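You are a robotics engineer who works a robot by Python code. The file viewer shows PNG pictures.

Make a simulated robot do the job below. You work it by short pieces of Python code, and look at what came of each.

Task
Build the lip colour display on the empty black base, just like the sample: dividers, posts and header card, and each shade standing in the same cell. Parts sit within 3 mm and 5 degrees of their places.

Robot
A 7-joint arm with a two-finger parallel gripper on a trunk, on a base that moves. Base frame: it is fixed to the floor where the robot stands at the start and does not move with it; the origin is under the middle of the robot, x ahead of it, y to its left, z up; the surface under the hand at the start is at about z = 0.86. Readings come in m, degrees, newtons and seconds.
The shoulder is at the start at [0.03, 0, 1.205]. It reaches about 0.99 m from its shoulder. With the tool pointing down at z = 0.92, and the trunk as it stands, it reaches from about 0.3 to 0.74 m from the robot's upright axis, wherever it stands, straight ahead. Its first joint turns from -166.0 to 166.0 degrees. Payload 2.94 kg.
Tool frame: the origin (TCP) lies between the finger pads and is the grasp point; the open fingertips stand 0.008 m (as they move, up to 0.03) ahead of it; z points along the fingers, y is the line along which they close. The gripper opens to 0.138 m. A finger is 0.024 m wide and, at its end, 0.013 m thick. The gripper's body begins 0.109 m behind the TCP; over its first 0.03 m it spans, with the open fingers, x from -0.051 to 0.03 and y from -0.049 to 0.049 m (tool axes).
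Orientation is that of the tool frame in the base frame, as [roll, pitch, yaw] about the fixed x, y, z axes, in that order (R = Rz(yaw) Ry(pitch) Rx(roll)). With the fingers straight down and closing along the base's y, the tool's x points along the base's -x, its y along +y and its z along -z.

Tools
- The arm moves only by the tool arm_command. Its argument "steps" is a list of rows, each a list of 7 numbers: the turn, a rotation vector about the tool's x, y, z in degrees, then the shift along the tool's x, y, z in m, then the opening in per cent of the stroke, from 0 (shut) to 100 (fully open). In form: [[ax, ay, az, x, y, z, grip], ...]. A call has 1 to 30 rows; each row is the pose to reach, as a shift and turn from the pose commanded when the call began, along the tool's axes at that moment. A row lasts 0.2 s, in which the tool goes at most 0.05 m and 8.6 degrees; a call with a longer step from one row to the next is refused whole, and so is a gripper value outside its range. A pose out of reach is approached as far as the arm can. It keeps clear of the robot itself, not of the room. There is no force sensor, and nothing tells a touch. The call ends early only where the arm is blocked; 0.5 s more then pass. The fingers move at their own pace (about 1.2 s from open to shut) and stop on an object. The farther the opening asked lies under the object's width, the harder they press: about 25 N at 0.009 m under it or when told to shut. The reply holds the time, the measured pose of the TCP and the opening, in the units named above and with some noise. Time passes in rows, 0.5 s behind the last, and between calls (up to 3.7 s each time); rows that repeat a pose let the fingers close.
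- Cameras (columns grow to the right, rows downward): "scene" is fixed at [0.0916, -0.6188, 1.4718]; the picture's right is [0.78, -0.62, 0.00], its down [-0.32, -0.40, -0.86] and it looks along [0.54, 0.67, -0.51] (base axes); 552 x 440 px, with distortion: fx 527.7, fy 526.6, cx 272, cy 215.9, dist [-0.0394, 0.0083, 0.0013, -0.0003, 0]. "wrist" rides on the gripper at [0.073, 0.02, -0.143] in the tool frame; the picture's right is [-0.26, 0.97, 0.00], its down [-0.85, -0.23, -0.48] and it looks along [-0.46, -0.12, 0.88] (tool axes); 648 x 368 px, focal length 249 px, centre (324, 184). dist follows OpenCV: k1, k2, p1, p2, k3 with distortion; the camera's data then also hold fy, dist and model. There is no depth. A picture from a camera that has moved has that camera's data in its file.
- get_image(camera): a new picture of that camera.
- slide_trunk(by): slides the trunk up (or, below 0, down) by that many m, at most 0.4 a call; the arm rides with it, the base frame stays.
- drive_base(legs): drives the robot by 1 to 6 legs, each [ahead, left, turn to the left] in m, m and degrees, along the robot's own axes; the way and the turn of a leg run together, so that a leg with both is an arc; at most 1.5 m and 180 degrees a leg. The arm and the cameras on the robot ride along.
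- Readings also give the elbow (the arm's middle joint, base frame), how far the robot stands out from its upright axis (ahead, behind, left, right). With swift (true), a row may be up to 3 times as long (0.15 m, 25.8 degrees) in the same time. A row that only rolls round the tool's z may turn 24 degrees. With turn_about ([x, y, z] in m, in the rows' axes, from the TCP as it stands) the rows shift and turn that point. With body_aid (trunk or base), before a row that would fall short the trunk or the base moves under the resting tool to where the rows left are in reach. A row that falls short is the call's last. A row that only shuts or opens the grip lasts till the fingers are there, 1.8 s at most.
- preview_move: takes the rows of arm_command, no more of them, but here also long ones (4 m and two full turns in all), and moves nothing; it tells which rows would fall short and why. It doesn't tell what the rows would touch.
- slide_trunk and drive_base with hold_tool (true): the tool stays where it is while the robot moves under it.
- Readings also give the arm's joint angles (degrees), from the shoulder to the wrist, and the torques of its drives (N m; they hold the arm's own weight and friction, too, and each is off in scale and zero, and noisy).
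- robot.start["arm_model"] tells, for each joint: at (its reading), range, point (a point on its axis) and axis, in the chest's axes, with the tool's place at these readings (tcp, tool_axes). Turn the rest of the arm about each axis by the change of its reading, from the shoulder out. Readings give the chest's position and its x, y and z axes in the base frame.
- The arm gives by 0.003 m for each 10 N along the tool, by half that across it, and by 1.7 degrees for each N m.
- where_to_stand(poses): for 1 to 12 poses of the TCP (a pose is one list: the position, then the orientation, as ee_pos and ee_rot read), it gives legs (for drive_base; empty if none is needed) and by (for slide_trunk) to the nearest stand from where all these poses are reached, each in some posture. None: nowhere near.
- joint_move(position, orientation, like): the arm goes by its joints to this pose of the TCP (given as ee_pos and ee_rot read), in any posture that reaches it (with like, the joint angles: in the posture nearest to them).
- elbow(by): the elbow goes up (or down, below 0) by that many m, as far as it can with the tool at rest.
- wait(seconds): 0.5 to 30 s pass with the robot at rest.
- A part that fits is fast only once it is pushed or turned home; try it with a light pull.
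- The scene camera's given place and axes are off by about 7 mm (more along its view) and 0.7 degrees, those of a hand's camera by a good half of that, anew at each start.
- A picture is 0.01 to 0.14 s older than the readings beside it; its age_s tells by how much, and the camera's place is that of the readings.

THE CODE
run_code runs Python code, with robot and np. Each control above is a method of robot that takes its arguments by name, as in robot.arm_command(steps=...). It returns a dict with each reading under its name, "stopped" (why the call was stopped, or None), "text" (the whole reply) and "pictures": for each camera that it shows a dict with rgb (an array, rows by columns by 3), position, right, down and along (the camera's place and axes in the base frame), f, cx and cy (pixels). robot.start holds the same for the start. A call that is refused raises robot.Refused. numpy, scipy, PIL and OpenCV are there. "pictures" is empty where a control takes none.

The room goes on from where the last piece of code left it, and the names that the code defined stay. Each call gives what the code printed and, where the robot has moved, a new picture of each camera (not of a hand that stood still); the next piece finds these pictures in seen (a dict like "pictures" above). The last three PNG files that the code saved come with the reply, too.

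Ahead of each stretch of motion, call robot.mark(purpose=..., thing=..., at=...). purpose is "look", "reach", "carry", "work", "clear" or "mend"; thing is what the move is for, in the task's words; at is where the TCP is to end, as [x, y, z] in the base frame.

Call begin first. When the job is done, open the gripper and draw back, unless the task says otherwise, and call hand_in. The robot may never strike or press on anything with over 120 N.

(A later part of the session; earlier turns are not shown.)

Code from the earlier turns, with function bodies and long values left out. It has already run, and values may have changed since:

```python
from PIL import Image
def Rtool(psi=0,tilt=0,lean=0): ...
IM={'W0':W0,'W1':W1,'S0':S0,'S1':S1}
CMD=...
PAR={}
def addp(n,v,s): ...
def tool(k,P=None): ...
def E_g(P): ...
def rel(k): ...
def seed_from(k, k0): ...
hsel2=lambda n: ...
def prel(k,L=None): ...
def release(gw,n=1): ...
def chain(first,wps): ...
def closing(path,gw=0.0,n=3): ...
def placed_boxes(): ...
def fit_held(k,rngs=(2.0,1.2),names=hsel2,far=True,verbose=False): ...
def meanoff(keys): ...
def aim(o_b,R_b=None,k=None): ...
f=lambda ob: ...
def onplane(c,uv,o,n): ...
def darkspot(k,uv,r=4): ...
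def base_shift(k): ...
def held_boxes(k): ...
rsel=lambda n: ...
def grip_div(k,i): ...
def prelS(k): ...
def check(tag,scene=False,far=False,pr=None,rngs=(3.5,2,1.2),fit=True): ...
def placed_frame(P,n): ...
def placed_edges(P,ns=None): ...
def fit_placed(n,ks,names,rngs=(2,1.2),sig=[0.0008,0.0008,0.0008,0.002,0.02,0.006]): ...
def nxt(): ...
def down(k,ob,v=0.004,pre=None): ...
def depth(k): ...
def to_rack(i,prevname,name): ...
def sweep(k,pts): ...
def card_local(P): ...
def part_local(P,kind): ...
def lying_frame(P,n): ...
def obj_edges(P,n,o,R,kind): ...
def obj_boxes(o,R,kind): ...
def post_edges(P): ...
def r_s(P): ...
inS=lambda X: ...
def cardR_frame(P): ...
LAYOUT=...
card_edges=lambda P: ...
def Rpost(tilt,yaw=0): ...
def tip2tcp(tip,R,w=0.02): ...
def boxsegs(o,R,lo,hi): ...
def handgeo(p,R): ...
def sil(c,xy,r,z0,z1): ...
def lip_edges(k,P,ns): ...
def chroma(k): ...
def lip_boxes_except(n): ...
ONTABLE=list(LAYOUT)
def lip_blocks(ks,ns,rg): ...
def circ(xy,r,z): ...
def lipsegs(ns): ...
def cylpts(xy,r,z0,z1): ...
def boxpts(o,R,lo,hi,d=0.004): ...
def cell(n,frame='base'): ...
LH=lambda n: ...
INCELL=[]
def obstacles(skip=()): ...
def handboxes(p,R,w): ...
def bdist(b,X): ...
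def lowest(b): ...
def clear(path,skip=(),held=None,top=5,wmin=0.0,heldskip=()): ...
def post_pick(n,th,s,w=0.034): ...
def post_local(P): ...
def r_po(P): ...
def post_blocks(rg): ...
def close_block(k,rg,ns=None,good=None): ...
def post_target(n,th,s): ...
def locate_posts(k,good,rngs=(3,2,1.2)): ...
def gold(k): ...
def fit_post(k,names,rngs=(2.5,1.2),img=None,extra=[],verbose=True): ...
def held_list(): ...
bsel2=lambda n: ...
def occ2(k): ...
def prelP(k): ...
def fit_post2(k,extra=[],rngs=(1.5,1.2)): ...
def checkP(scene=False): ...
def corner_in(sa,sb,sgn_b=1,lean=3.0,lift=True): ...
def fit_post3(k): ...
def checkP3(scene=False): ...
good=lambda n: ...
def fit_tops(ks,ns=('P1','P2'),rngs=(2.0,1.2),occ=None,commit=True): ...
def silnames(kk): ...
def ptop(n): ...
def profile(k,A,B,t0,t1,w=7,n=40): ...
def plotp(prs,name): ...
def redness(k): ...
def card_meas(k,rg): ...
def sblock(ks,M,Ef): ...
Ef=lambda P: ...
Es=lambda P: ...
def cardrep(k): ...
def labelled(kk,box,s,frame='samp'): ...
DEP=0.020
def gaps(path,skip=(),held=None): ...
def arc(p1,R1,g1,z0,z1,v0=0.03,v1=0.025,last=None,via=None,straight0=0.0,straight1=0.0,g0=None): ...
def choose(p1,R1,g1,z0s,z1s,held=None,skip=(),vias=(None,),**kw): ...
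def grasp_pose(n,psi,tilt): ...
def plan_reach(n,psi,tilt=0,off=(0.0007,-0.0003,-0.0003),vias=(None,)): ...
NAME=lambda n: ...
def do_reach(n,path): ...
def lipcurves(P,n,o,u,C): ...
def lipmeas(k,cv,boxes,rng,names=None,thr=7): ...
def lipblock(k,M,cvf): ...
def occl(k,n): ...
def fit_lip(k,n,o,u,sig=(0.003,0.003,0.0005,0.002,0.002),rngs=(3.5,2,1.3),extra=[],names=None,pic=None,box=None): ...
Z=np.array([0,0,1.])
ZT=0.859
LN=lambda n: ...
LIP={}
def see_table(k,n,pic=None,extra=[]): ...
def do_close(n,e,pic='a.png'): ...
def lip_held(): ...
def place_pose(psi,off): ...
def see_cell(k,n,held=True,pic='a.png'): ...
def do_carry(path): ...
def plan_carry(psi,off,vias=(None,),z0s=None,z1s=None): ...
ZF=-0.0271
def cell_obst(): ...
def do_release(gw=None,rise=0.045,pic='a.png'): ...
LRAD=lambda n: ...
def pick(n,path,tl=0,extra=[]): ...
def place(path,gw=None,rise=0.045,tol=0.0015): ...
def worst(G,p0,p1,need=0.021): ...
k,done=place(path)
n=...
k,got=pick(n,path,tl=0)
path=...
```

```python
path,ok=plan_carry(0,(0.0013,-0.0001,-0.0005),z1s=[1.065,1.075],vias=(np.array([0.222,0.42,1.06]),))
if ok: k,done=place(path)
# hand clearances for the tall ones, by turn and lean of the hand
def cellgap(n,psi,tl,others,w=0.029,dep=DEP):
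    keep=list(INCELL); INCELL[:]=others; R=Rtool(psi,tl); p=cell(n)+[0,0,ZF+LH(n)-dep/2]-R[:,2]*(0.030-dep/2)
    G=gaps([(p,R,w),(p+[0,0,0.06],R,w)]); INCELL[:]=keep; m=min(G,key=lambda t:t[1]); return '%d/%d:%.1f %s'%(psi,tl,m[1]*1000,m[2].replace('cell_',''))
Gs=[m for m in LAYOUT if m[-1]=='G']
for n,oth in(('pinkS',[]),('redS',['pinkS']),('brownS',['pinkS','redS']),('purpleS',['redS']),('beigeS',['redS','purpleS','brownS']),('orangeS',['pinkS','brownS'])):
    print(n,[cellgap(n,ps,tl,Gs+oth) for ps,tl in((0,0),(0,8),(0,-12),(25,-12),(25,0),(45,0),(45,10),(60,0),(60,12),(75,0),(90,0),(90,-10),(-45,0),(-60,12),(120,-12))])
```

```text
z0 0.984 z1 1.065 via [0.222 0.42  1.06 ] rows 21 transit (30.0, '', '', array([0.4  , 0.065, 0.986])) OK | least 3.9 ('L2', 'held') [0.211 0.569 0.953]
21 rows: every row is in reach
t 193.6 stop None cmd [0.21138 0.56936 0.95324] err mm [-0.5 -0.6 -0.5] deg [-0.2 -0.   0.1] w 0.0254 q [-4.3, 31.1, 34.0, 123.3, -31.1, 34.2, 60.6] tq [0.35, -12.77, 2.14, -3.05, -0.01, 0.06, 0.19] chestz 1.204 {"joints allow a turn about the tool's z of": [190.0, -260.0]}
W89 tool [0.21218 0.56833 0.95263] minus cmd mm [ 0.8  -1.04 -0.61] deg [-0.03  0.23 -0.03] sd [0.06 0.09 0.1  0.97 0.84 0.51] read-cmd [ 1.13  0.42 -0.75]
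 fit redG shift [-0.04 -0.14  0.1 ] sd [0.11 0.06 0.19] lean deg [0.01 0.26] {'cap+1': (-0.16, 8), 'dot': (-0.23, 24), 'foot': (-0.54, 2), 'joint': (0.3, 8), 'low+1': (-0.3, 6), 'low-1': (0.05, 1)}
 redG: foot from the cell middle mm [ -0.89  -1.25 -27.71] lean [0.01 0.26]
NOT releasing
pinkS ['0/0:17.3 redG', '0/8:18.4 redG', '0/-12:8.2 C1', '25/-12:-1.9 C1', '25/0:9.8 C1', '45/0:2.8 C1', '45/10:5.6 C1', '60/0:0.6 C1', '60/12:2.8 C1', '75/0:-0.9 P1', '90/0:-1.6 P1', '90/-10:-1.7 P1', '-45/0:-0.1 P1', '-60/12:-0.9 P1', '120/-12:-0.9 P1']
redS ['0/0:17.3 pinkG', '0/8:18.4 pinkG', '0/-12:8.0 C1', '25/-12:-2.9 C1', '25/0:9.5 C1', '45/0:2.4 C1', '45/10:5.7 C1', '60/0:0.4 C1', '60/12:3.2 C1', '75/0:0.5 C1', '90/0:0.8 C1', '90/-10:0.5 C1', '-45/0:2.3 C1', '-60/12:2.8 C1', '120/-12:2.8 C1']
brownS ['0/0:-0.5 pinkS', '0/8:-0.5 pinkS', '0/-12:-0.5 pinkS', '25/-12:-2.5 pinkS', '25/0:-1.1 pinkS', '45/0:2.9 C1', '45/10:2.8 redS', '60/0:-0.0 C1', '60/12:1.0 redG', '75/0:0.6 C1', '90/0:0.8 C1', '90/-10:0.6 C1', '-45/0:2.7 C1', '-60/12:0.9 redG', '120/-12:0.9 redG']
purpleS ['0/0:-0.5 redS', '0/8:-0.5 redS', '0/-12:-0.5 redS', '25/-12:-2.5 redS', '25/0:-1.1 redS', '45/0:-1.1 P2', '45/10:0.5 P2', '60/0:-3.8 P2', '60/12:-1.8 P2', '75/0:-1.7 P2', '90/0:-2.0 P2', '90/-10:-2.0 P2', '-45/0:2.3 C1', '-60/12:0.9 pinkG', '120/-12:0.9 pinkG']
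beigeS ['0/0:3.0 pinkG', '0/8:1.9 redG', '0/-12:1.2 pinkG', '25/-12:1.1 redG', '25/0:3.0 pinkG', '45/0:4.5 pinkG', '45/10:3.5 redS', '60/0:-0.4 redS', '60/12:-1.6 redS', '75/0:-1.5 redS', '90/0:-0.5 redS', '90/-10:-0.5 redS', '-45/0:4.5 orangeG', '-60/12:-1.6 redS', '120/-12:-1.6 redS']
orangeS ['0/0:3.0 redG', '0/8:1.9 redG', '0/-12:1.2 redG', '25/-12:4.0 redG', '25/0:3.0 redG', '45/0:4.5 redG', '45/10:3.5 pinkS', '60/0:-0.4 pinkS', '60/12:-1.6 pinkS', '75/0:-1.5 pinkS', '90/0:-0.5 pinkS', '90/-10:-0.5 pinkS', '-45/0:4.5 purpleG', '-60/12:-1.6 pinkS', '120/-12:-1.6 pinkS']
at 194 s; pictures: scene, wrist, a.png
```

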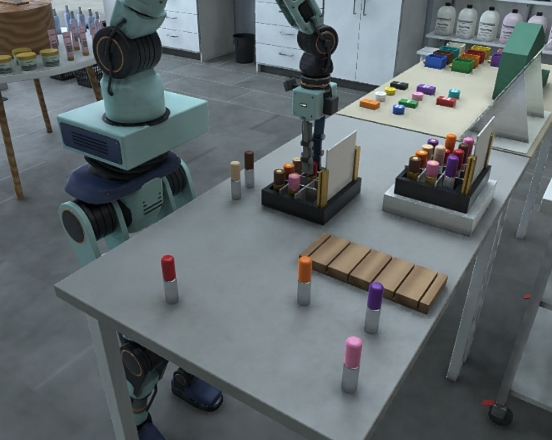

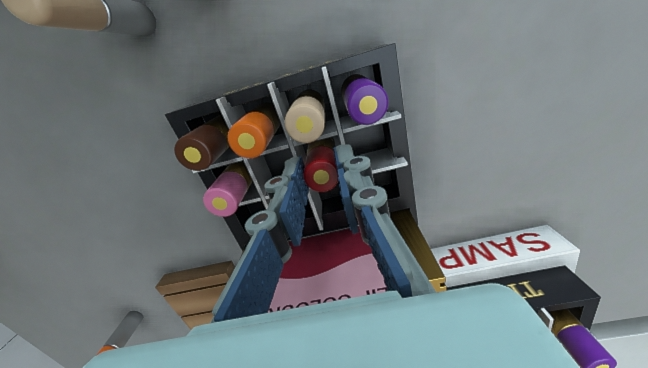

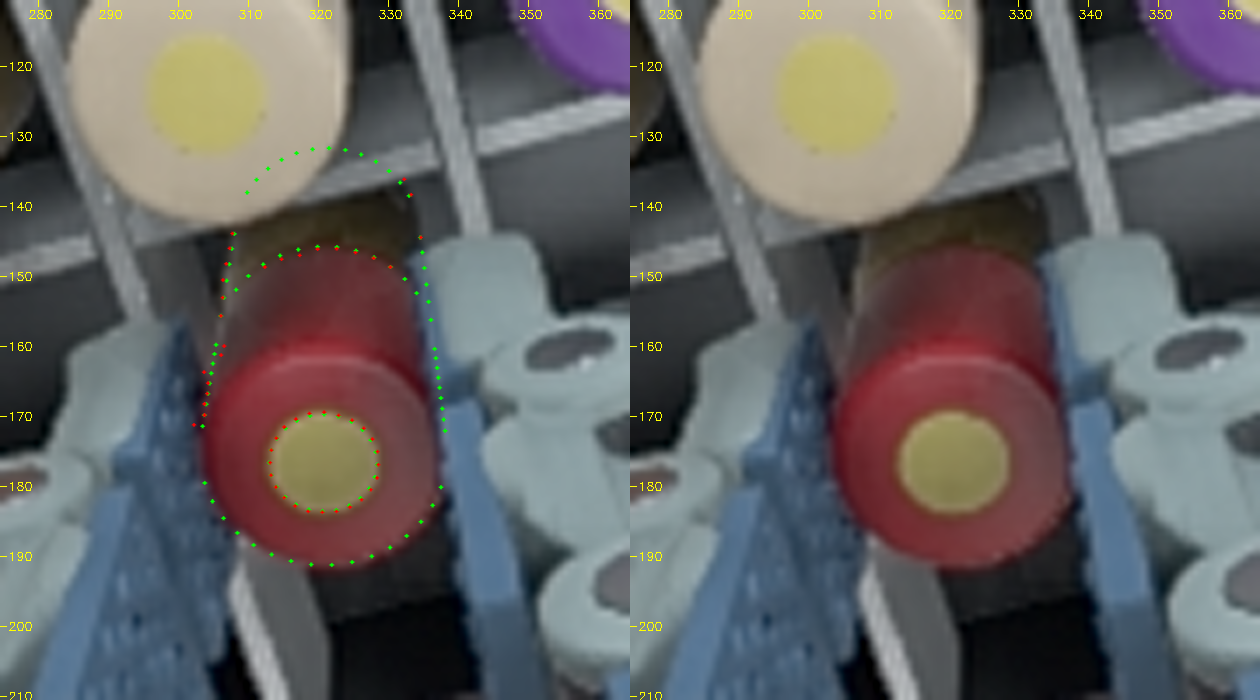

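```python
k=do_release()
n='purpleS'; WOPEN=0.043
path,ok=plan_reach(n,0,0,off=(0.0,-0.0003,-0.0002),vias=(np.array([0.228,0.44,1.0]),))
```

```text
release: least 11.4 ('S1', 'tip+')
t 195.3 stop None cmd [0.21138 0.56936 0.99824] err mm [-0.6 -1.5 -0.6] deg [-0.2 -0.   0.1] w 0.0333 q [-0.1, 25.4, 38.7, 122.4, -24.8, 39.9, 55.3] tq [0.39, -11.96, 2.12, -3.9, 0.07, 0.13, 0.17] chestz 1.204 {"joints allow a turn about the tool's z of": [190.0, -260.0]}
W90 tool [0.21269 0.56866 0.99735] minus cmd mm [ 1.32 -0.7  -0.89] deg [-0.1   0.23  0.  ] sd [0.1  0.12 0.12 0.97 0.88 0.56] read-cmd [ 1.01 -0.65  0.69]
 fit redG shift [0.05 0.52 0.2 ] sd [0.09 0.06 0.2 ] lean deg [0.06 0.03] {'cap+1': (-0.4, 9), 'cap-1': (0.57, 9), 'dot': (-0.15, 24), 'foot': (0.06, 3), 'joint': (0.08, 11), 'low+1': (-0.35, 6), 'low-1': (0.51, 5)}
 redG: foot from the cell middle mm [ -0.9   -0.76 -26.9 ] lean [0.06 0.03]
z0 1.018 z1 1.027 via [0.228 0.44  1.   ] rows 16 transit (np.float64(18.7), 'P2', 'tip+', array([0.263, 0.416, 1.003])) TIGHT | least 9.7 ('purpleS', 'tip-') [0.532 0.222 0.973]
16 rows: every row is in reach
at 195 s; pictures: scene, wrist, a.png
```

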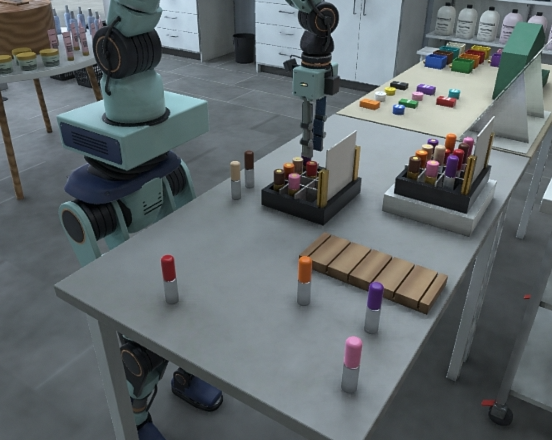

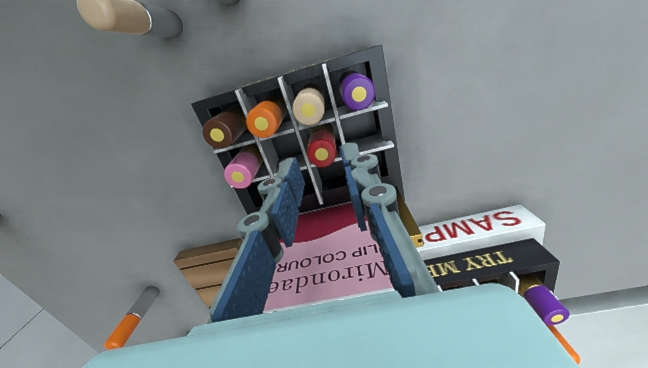

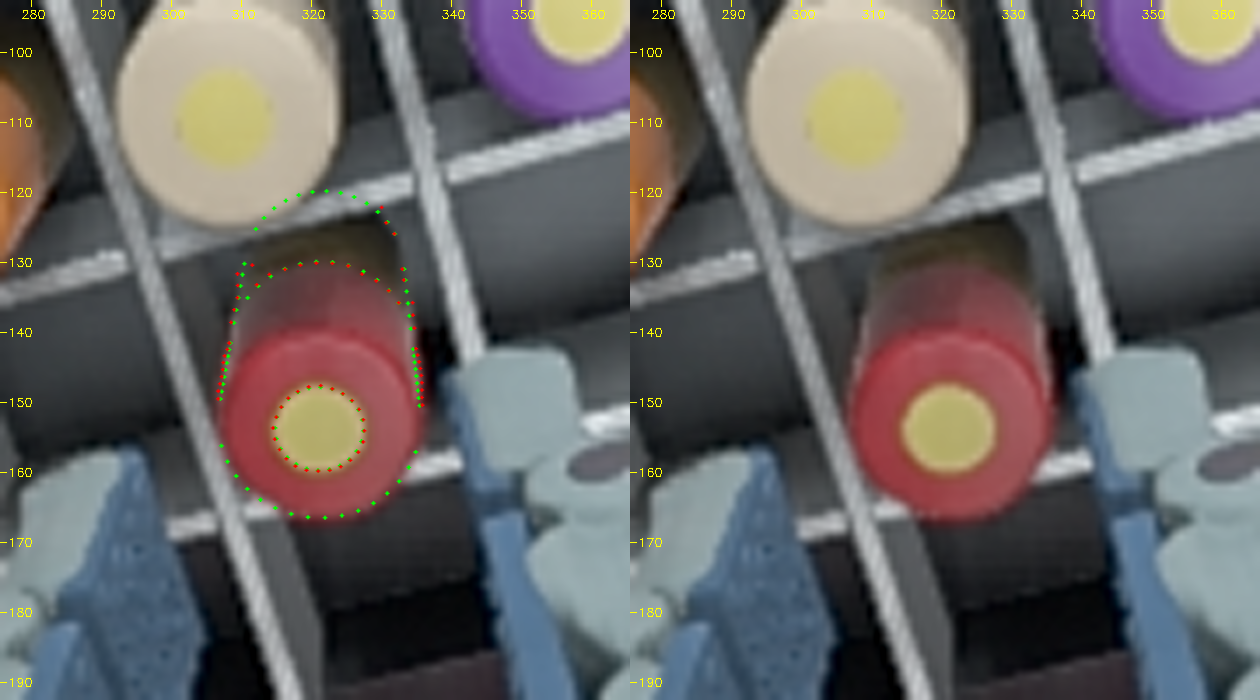

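```python
HS=0.094; addp('sdim',[0.0110,0.0056,0.047,0.094,0.0110,0.0050],[0.0005,0.001,0.004,0.002,0.0008,0.002])
ims=[]
for kk,m in(('W76','redS'),('W88','orangeS'),('W88','purpleS'),('W67','beigeS'),('W67','brownS'),('W84','redS')):
    keep=list(INCELL); INCELL.clear()
    o,u=fit_lip(kk,m,np.r_[PAR['lip'+m],ZT],Z,extra=['sdim'],pic='t.png',sig=(0.003,0.003,0.0004,0.002,0.002)); INCELL[:]=keep; print(kk,m,np.round(PAR['sdim']*1000,2),np.round(o,4)); ims.append(np.array(Image.open('t.png'))[:700,:630])
ims=[np.pad(i,((0,700-i.shape[0]),(0,630-i.shape[1]),(0,0))) for i in ims]
Image.fromarray(np.vstack([np.hstack(ims[:3]),np.hstack(ims[3:])])).save('a.png')
path,ok=plan_reach(n,0,0,off=(0.0,-0.0003,-0.0002),vias=(np.array([0.228,0.415,1.015]),))
```

```text
fit redS shift [ 0.05 -0.73  0.01] sd [0.4  0.09 0.4 ] lean deg [ 0.   -0.03] {'cap+1': (-0.01, 9), 'cap-1': (0.01, 9), 'foot': (-0.04, 13), 'joint': (-0.01, 2), 'low+1': (0.03, 5), 'low-1': (-0.0, 6), 'top': (-0.02, 9)}
W76 redS [11.21  5.6  48.57 93.74 11.41  5.38] [0.2087 0.0911 0.859 ]
 fit orangeS shift [0.12 0.34 0.01] sd [0.15 0.33 0.4 ] lean deg [-0.09  0.03] {'cap+1': (-0.0, 9), 'cap-1': (-0.01, 8), 'foot': (0.01, 12), 'joint': (0.02, 12), 'low+1': (-0.02, 6), 'low-1': (0.01, 6), 'top': (-0.03, 2)}
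W88 orangeS [11.23  5.6  50.24 94.05 11.47  4.58] [0.4036 0.2192 0.859 ]
 fit purpleS shift [0.44 0.43 0.02] sd [0.42 0.33 0.4 ] lean deg [ 0.   -0.01] {'foot': (-0.01, 13), 'low+1': (-0.17, 3), 'low-1': (0.04, 5)}
W88 purpleS [11.    5.6  47.   94.   11.48  5.  ] [0.5323 0.2218 0.859 ]
 fit beigeS shift [0.16 0.28 0.01] sd [0.18 0.29 0.4 ] lean deg [0.09 0.05] {'cap+1': (-0.25, 9), 'cap-1': (-0.17, 9), 'foot': (-0.01, 13), 'joint': (-0.15, 12), 'low+1': (0.05, 6), 'low-1': (0.07, 6), 'top': (0.03, 16)}
W67 beigeS [11.4   5.6  49.77 93.37 11.42  4.96] [0.075  0.4541 0.859 ]
Traceback (most recent call last):
  File "code15", line 58, in solve
    s=least_squares(f,np.zeros(len(x0)),jac=jac,max_nfev=15,ftol=1e-4); PAR.update({k:v.copy() for k,v in un(s.x).items() if k in keys})
  File "code15", line 53, in f
    P=un(y); r=np.concatenate([b(P) for b in blocks])
                               ~^^^
  File "code101", line 35, in f
    cv=cvf(P); r=((proj(cam(k,P),np.array([cv[m[0]][0][m[1]] for m in M]))-uv)*nr).sum(1)
                   ~~~~^^^^^^^^^^^^^^^^^^^^^^^^^^^^^^^^^^^^^^^^^^^^^^^^^^^
  File "code3", line 7, in proj
    X=np.asarray(X,float); c=(X-p['position'])@camR(p)
                              ~^~~~~~~~~~~~~~
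ValueError: operands could not be broadcast together with shapes (0,) (3,)
at 195 s; pictures: t.png
```

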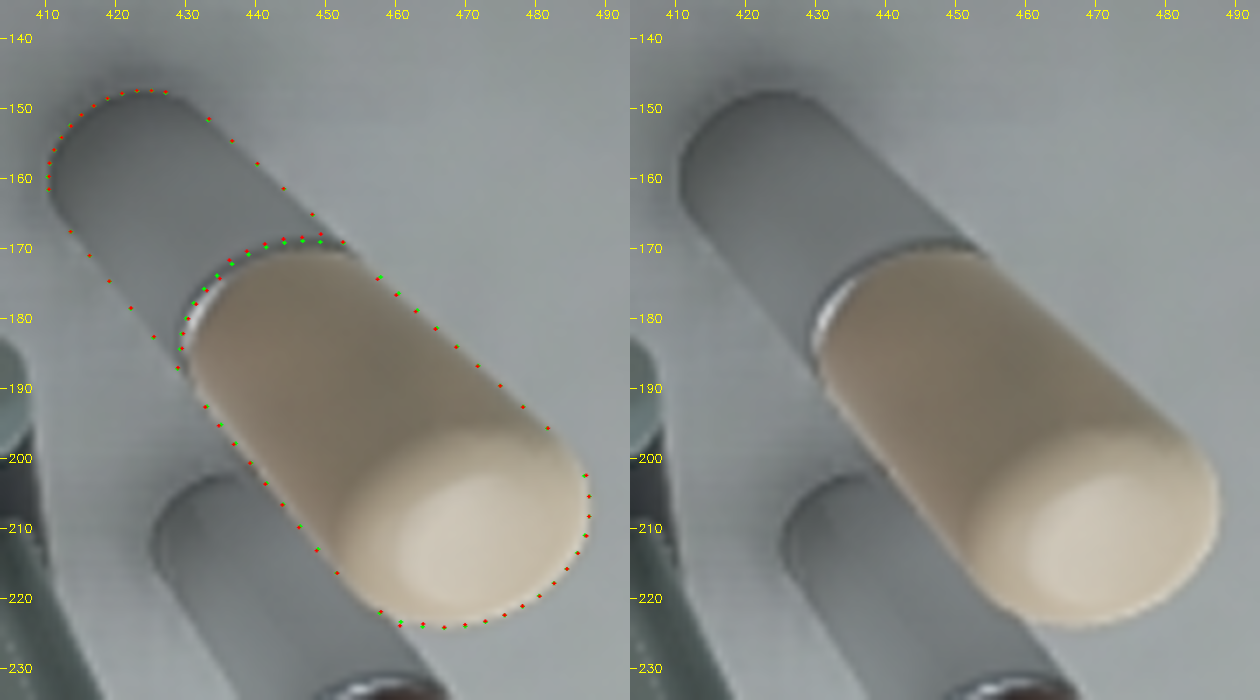

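```python
INCELL[:]=keep; print(INCELL,ONTABLE)
PAR['sdim'][:]=[0.0113,0.0056,0.0500,0.0938,0.01145,0.005]
n='purpleS'; path,ok=plan_reach(n,0,0,off=(0.0,-0.0003,-0.0002),vias=(np.array([0.228,0.415,1.015]),))
if ok: k,got=pick(n,path,tl=0)
```

```text
['purpleG', 'brownG', 'orangeG', 'beigeG', 'pinkG', 'redG'] ['beigeS', 'orangeS', 'purpleS', 'redS', 'brownS', 'pinkS']
z0 0.998 z1 1.013 via [0.228 0.415 1.015] rows 15 transit (np.float64(27.6), 'cell_redG', 'tip+', array([0.214, 0.548, 1.001])) OK | least 9.7 ('purpleS', 'tip-') [0.532 0.222 0.974]
15 rows: every row is in reach
t 198.8 stop None cmd [0.53191 0.22166 0.9632 ] err mm [-0.2  2.4 -0.3] deg [ 0.1 -0.3  0.2] w 0.0425 q [23.5, 63.6, 28.5, 53.7, -27.3, 68.0, 0.7] tq [0.59, -22.71, 2.97, -5.1, 0.02, -0.1, 0.23] chestz 1.204 {"joints allow a turn about the tool's z of": [190.0, -180.0]}
 fit purpleS shift [ 1.01  0.19 -0.99] sd [0.18 0.07 0.35] lean deg [-0.01 -0.01] {'cap+1': (0.07, 9), 'cap-1': (-0.04, 9), 'foot': (-0.1, 13), 'joint': (0.58, 11), 'low+1': (0.3, 5), 'low-1': (0.07, 6), 'top': (0.08, 16)}
 grip point in tool [-1.17 -0.75 20.84] foot [0.5329 0.2216 0.858 ]
t 199.9 stop None cmd [0.53308 0.22092 0.9632 ] err mm [ 0.7 -0.5 -1.4] deg [ 0.  -0.3  0.1] w 0.0228 q [23.4, 64.0, 28.4, 52.8, -27.3, 68.4, 0.5] tq [0.2, -22.46, 3.07, -5.89, 0.0, 0.04, 0.17] chestz 1.204 {"joints allow a turn about the tool's z of": [190.0, -180.0]}
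 fit purpleS shift [-0.03 -0.6  -0.28] sd [0.16 0.11 0.28] lean deg [-0.21 -0.48] {'cap+1': (0.01, 8), 'foot': (-0.13, 13), 'joint': (0.68, 11), 'low+1': (-0.07, 3), 'low-1': (0.08, 4), 'top': (0.15, 12)}
 held: foot in tool [  1.4    0.72 104.34] axis [-0.0003 -0.0071 -1.    ] tool-cmd [ 1.11 -0.11 -0.13]
at 200 s; pictures: scene, wrist, b.png, a.png
```

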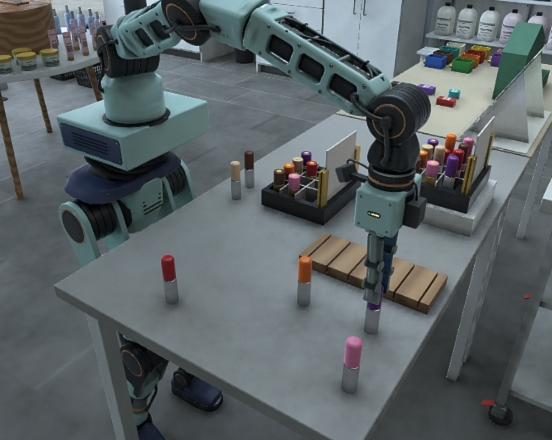

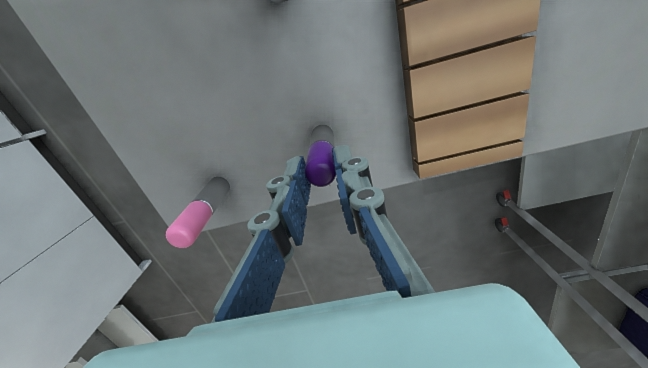

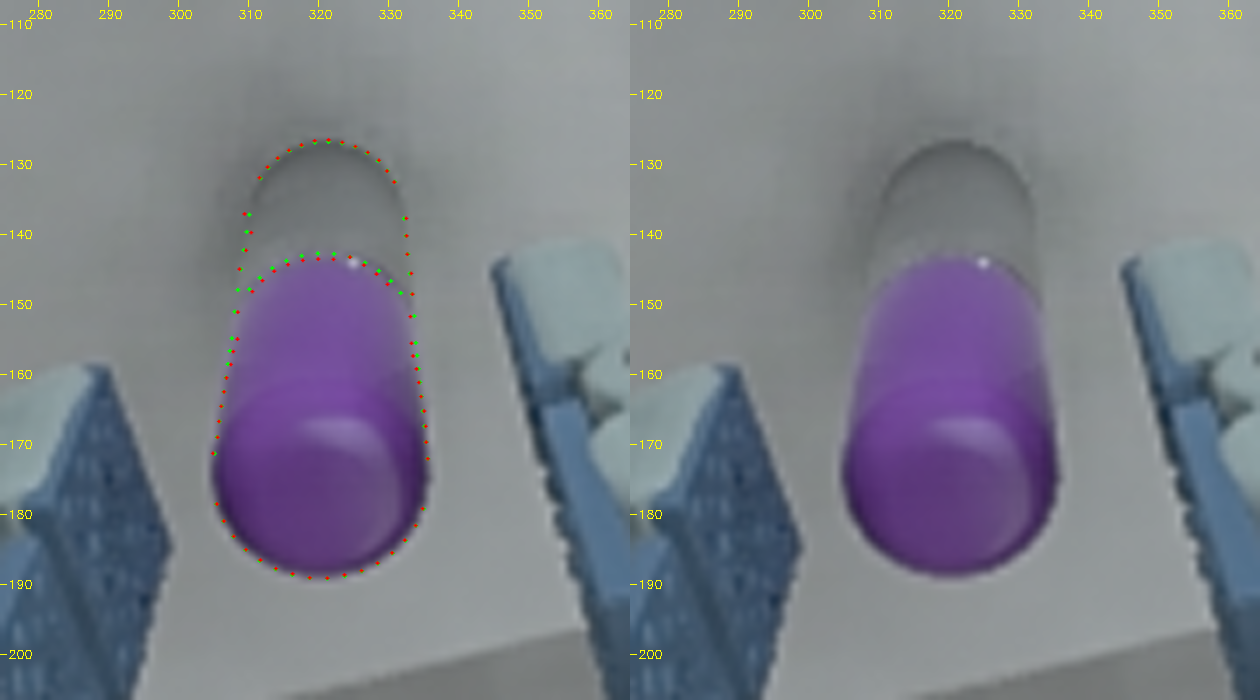

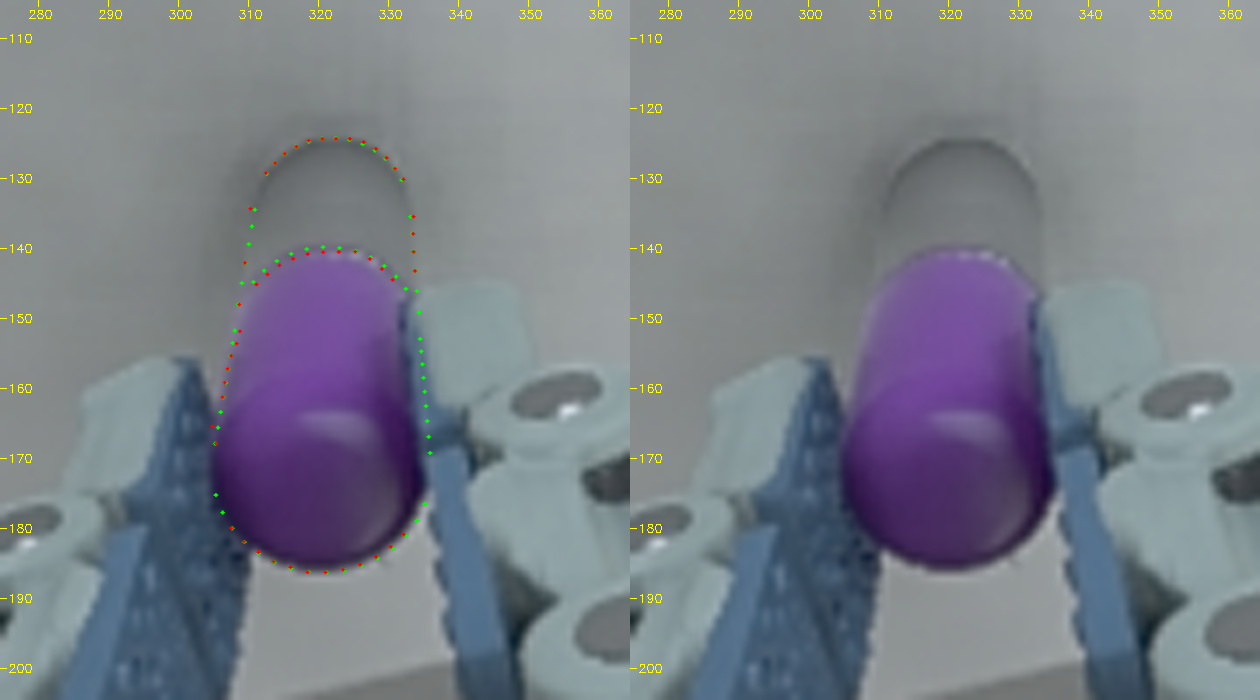

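```python
PAR['sdim'][2]=0.0517; LIP['o'][2]-=0.0002
path,ok=plan_carry(0,(0.0012,-0.0004,-0.0005),vias=(np.array([0.245,0.405,1.075]),),z1s=[1.08,1.095])
if ok: k,done=place(path,rise=0.05)
if ok and done: n='pinkS'; path,ok=plan_reach(n,-5,8,off=(0.0,-0.0003,-0.0002),vias=(np.array([0.252,0.41,1.03]),np.array([0.252,0.40,1.04])))
```

```text
z0 1.008 z1 1.080 via [0.245 0.405 1.075] rows 17 transit (np.float64(25.7), 'P2', 'held', array([0.251, 0.459, 1.075])) OK | least 5.9 ('S3', 'held') [0.254 0.489 1.014]
17 rows: every row is in reach
t 203.6 stop None cmd [0.25353 0.48902 0.97706] err mm [ 0.5  0.9 -1.4] deg [-0.  -0.   0.1] w 0.0228 q [11.0, 28.2, 36.6, 122.6, -27.8, 37.4, 44.7] tq [-0.24, -12.89, 2.11, -3.01, -0.03, -0.03, 0.2] chestz 1.2033 {"joints allow a turn about the tool's z of": [210.0, -250.0]}
W93 tool [0.25487 0.48908 0.97677] minus cmd mm [ 1.34  0.06 -0.29] deg [-0.05 -0.13  0.06] sd [0.09 0.11 0.12 0.94 0.91 0.48] read-cmd [ 0.94 -0.37  0.68]
 fit purpleS shift [-0.05 -0.39  0.18] sd [0.13 0.1  0.19] lean deg [ 0.   -0.53] {'cap+1': (-0.21, 9), 'foot': (0.8, 4), 'joint': (-0.35, 10), 'low+1': (0.0, 6), 'low-1': (0.51, 4), 'top': (-0.08, 13)}
 purpleS: foot from the cell middle mm [  0.17   0.23 -27.32] lean [ 0.   -0.53]
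release: least 17.4 ('P2', 'knuckle-')
t 205.2 stop None cmd [0.25353 0.48902 1.02706] err mm [ 1.1 -0.8 -0.1] deg [ 0.  -0.1  0.1] w 0.0309 q [15.3, 21.9, 41.1, 121.0, -20.8, 44.0, 38.9] tq [0.02, -10.7, 1.9, -4.7, -0.03, 0.15, 0.21] chestz 1.2033 {"joints allow a turn about the tool's z of": [150.0, -250.0]}
W94 tool [0.25391 0.4891  1.02579] minus cmd mm [ 0.38  0.08 -1.27] deg [-0.06 -0.14  0.12] sd [0.14 0.15 0.14 0.97 0.96 0.61] read-cmd [ 0.98 -0.7   1.  ]
 fit purpleS shift [-0.83  0.59  0.19] sd [0.12 0.08 0.2 ] lean deg [ 0.08 -0.07] {'cap+1': (-0.62, 9), 'cap-1': (0.4, 9), 'foot': (0.3, 4), 'joint': (-0.08, 11), 'low+1': (-0.04, 6), 'low-1': (0.2, 6), 'top': (-0.14, 16)}
 purpleS: foot from the cell middle mm [ -0.78   0.94 -26.91] lean [ 0.08 -0.07]
z0 1.027 z1 1.013 via [0.252 0.41  1.03 ] rows 15 transit (np.float64(22.2), 'C1', 'knuckle+', array([0.254, 0.446, 1.029])) OK | least 9.7 ('pinkS', 'tip-') [0.555 0.093 0.974]
15 rows: every row is in reach
at 205 s; pictures: scene, wrist, a.png, b.png
```

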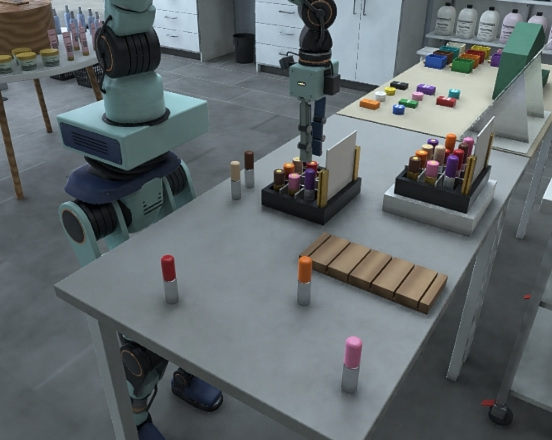

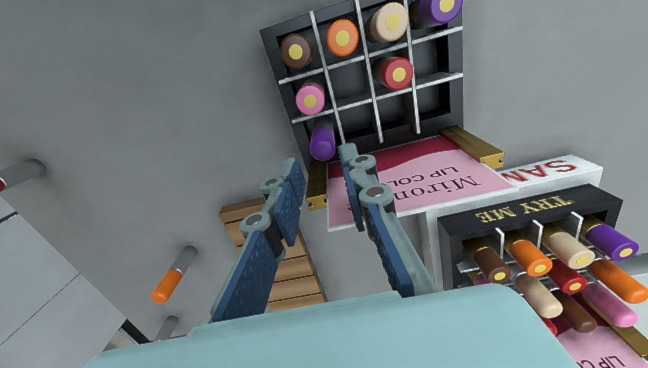

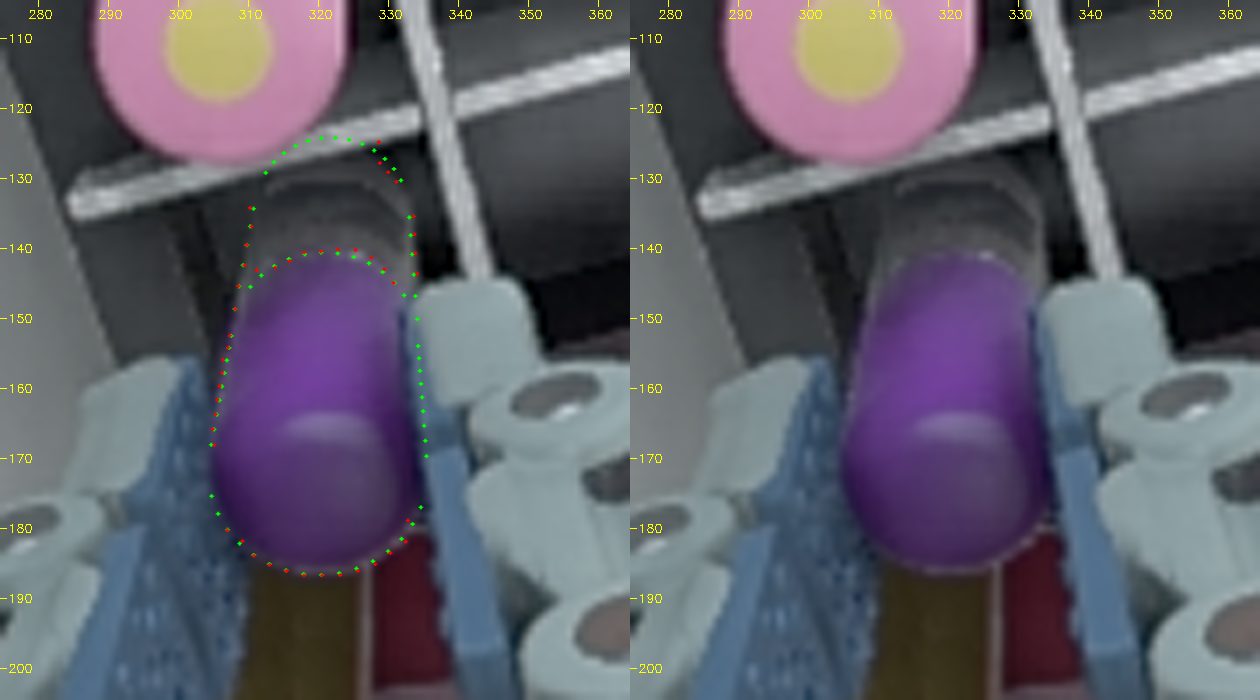

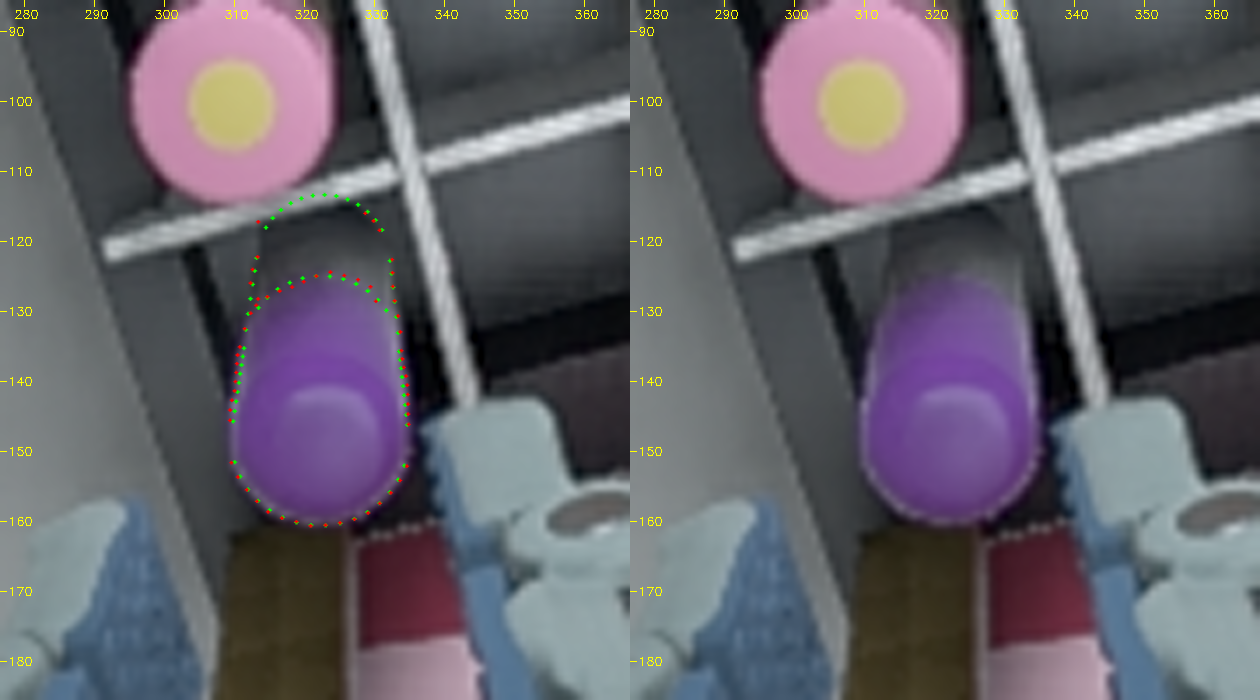

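```python
k,got=pick(n,path,tl=8)
if got: path,ok=plan_carry(0,(0.0011,-0.0008,-0.0005),vias=(np.array([0.232,0.43,1.095]),np.array([0.225,0.44,1.1])),z1s=[1.09,1.105])
print(np.round([p for p,R,w in path],3).tolist())
```

```text
t 208.8 stop None cmd [0.55479 0.09282 0.96301] err mm [ 0.  -0.  -1.9] deg [0.02 0.2  0.1 ] w 0.0429 q [31.7, 69.7, 29.5, 41.5, -27.8, 65.7, -7.3] tq [0.43, -24.01, 2.77, -5.3, 0.02, -0.35, 0.22] chestz 1.206 {"joints allow a turn about the tool's z of": [190.0, -170.0]}
 fit pinkS shift [ 1.45 -0.37  0.84] sd [0.21 0.09 0.34] lean deg [-0.07 -0.03] {'cap+1': (-0.11, 9), 'cap-1': (0.22, 9), 'foot': (0.1, 13), 'joint': (-0.2, 12), 'low+1': (0.38, 3), 'low-1': (-0.07, 6), 'top': (-0.19, 16)}
 grip point in tool [ 0.09 -0.06 20.82] foot [0.5591 0.092  0.8598]
t 210.5 stop None cmd [0.55479 0.09282 0.96301] err mm [ 0.1 -0.  -2. ] deg [-0.08  0.21  0.09] w 0.0225 q [31.7, 69.8, 29.5, 41.5, -27.8, 65.7, -7.3] tq [0.3, -23.55, 2.85, -6.01, 0.05, -0.25, 0.18] chestz 1.206 {"joints allow a turn about the tool's z of": [190.0, -170.0]}
 fit pinkS shift [ 0.14 -0.26  0.26] sd [0.19 0.12 0.27] lean deg [-0.11 -0.28] {'cap+1': (-0.51, 6), 'foot': (-0.01, 13), 'joint': (-0.24, 12), 'low+1': (0.78, 4), 'low-1': (-0.04, 6), 'top': (-0.18, 12)}
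 held: foot in tool [ 11.58   0.16 104.52] axis [-0.1376 -0.0053 -0.9905] tool-cmd [ 1.55 -0.58  1.37]
z0 1.068 z1 1.090 via [0.225 0.44  1.1  ] rows 25 transit (np.float64(22.4), 'orangeS', 'held', array([0.427, 0.228, 1.08 ])) OK | least 5.2 ('L1', 'held') [0.249 0.61  0.978]
25 rows: every row is in reach
[[0.555, 0.093, 0.977], [0.555, 0.093, 1.004], [0.555, 0.093, 1.031], [0.549, 0.099, 1.056], [0.524, 0.126, 1.071], [0.494, 0.157, 1.074], [0.464, 0.189, 1.077], [0.434, 0.22, 1.08], [0.404, 0.251, 1.083], [0.374, 0.283, 1.086], [0.344, 0.314, 1.088], [0.314, 0.346, 1.091], [0.284, 0.377, 1.094], [0.255, 0.41, 1.097], [0.236, 0.448, 1.098], [0.232, 0.491, 1.097], [0.238, 0.534, 1.094], [0.244, 0.577, 1.092], [0.248, 0.605, 1.074], [0.249, 0.61, 1.054], [0.249, 0.61, 1.034], [0.249, 0.61, 1.014], [0.249, 0.61, 0.993], [0.249, 0.61, 0.981], [0.249, 0.61, 0.978]]
at 211 s; pictures: scene, wrist, b.png, a.png
```

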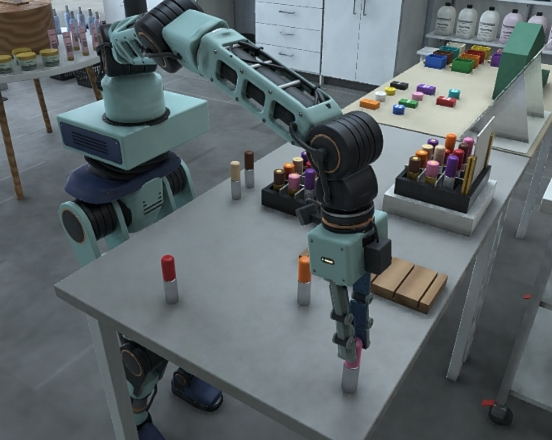

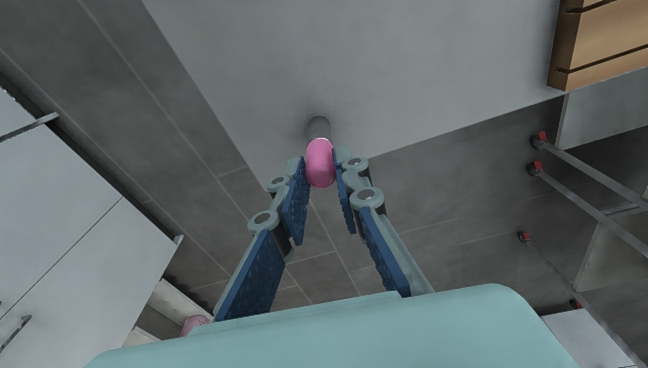

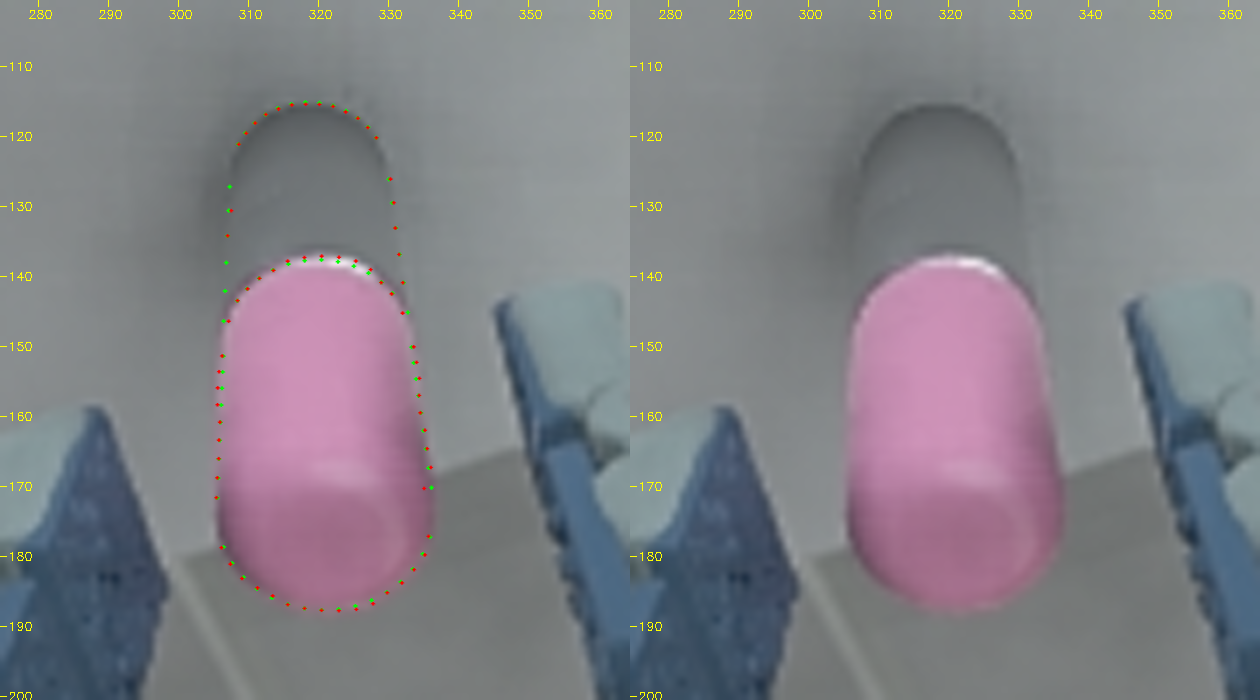

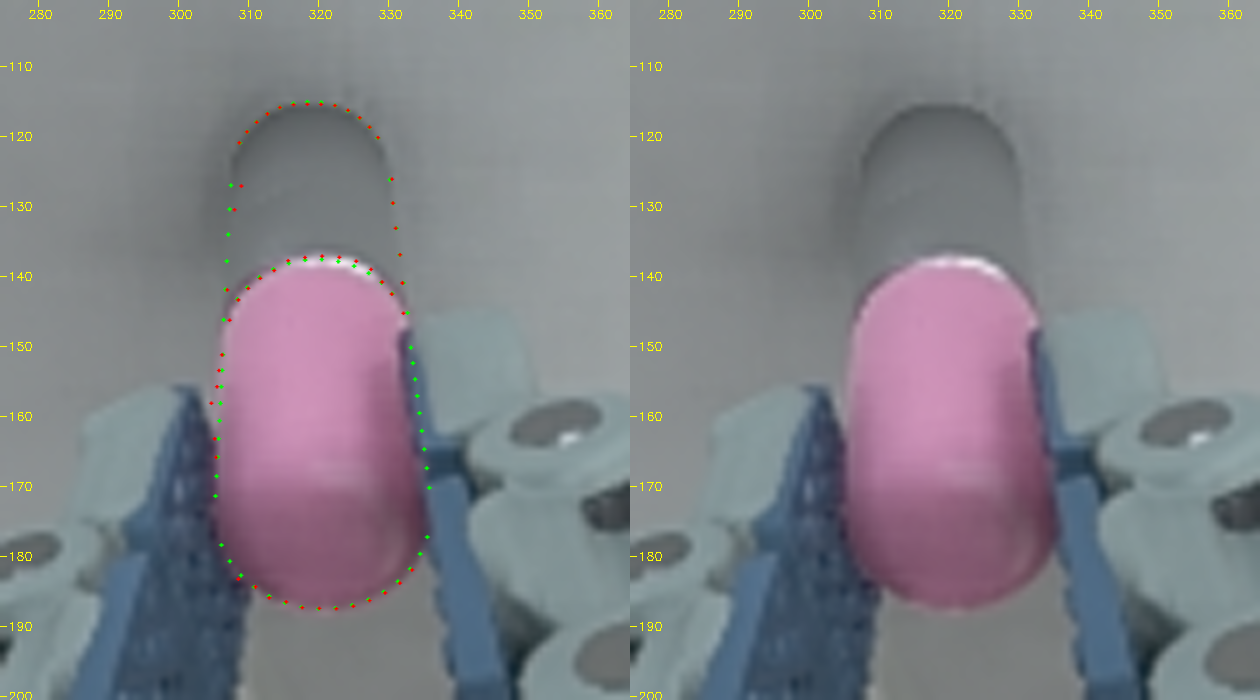

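```python
def blend(k):
    p,R=IM[k]['t0']; c=IM[k]['cmd'][0]; PAR['v'+k][2]=0.75*(c[2]-0.0003-p[2])
def refit_held(k,n,pic=None):
    blend(k); o,u=fit_lip(k,n,np.r_[PAR['lip'+n],ZT],Z,sig=(0.003,0.003,0.0003,0.004,0.004),names=LN(n),pic=pic); pt,R=tool(k); LIP.update(o=R.T@(o-pt),u=R.T@u)
    print(' held: foot in tool',np.round(LIP['o']*1000,2),'axis',np.round(LIP['u'],4),'tool-cmd',np.round((pt-CMD['p'])*1000,2))
refit_held(k,n)
path,ok=plan_carry(0,(0.0011,-0.0008,-0.0005),vias=(np.array([0.225,0.44,1.1]),),z1s=[1.09,1.105])
if ok: k,done=place(path,rise=0.05)
```

```text
fit pinkS shift [-0.5   0.    0.05] sd [0.19 0.11 0.27] lean deg [-0.29 -0.17] {'cap+1': (-0.29, 8), 'foot': (0.01, 13), 'joint': (-0.13, 12), 'low+1': (0.83, 4), 'low-1': (-0.1, 6), 'top': (-0.08, 11)}
 held: foot in tool [ 11.8    0.23 103.44] axis [-0.1343 -0.0038 -0.9909] tool-cmd [ 1.55 -0.58  0.12]
z0 1.068 z1 1.090 via [0.225 0.44  1.1  ] rows 25 transit (np.float64(23.4), 'orangeS', 'held', array([0.426, 0.228, 1.08 ])) OK | least 5.1 ('L1', 'held') [0.249 0.61  0.977]
25 rows: every row is in reach
t 215.8 stop None cmd [0.24903 0.60991 0.97699] err mm [ 0.5 -0.3  0.5] deg [ 0.1  -0.1   0.11] w 0.0225 q [-4.7, 32.5, 40.0, 118.5, -44.5, 37.4, 75.1] tq [0.46, -14.32, 3.28, -3.55, -0.13, -0.09, 0.16] chestz 1.2059 {"joints allow a turn about the tool's z of": [190.0, -270.0]}
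W97 tool [0.25009 0.60974 0.97618] minus cmd mm [ 1.05 -0.18 -0.81] deg [ 0.09 -0.01  0.06] sd [0.09 0.09 0.15 0.93 0.87 0.49] read-cmd [ 1.36 -0.7  -0.35]
 fit pinkS shift [ 0.07 -0.05  0.37] sd [0.14 0.09 0.19] lean deg [ 0.09 -0.4 ] {'cap+1': (-0.41, 9), 'joint': (-0.32, 12), 'low+1': (-0.33, 5), 'low-1': (0.46, 5), 'top': (-0.36, 12)}
 pinkS: foot from the cell middle mm [ -0.51   0.88 -27.64] lean [ 0.09 -0.4 ]
release: least 17.6 ('cell_redG', 'tip-')
t 217.4 stop None cmd [0.24903 0.60991 1.02699] err mm [ 0.5 -0.7 -0.1] deg [ 0.1  -0.2   0.11] w 0.0307 q [-0.1, 26.9, 45.3, 117.0, -36.6, 42.9, 68.1] tq [0.15, -11.94, 2.68, -4.65, -0.16, -0.03, 0.19] chestz 1.2058 {"joints allow a turn about the tool's z of": [190.0, -260.0]}
W98 tool [0.24996 0.60922 1.02605] minus cmd mm [ 0.92 -0.69 -0.94] deg [ 0.16 -0.05  0.03] sd [0.13 0.13 0.15 0.9  0.92 0.54] read-cmd [ 1.45 -1.31 -0.09]
 fit pinkS shift [-0.27 -0.13  0.18] sd [0.12 0.07 0.19] lean deg [0.17 0.08] {'cap+1': (-0.28, 9), 'cap-1': (0.3, 9), 'foot': (-0.24, 1), 'joint': (0.04, 12), 'low+1': (-0.34, 6), 'low-1': (-0.01, 6), 'top': (-0.1, 16)}
 pinkS: foot from the cell middle mm [ -1.04   0.64 -26.92] lean [0.17 0.08]
at 217 s; pictures: scene, wrist, a.png, b.png
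```

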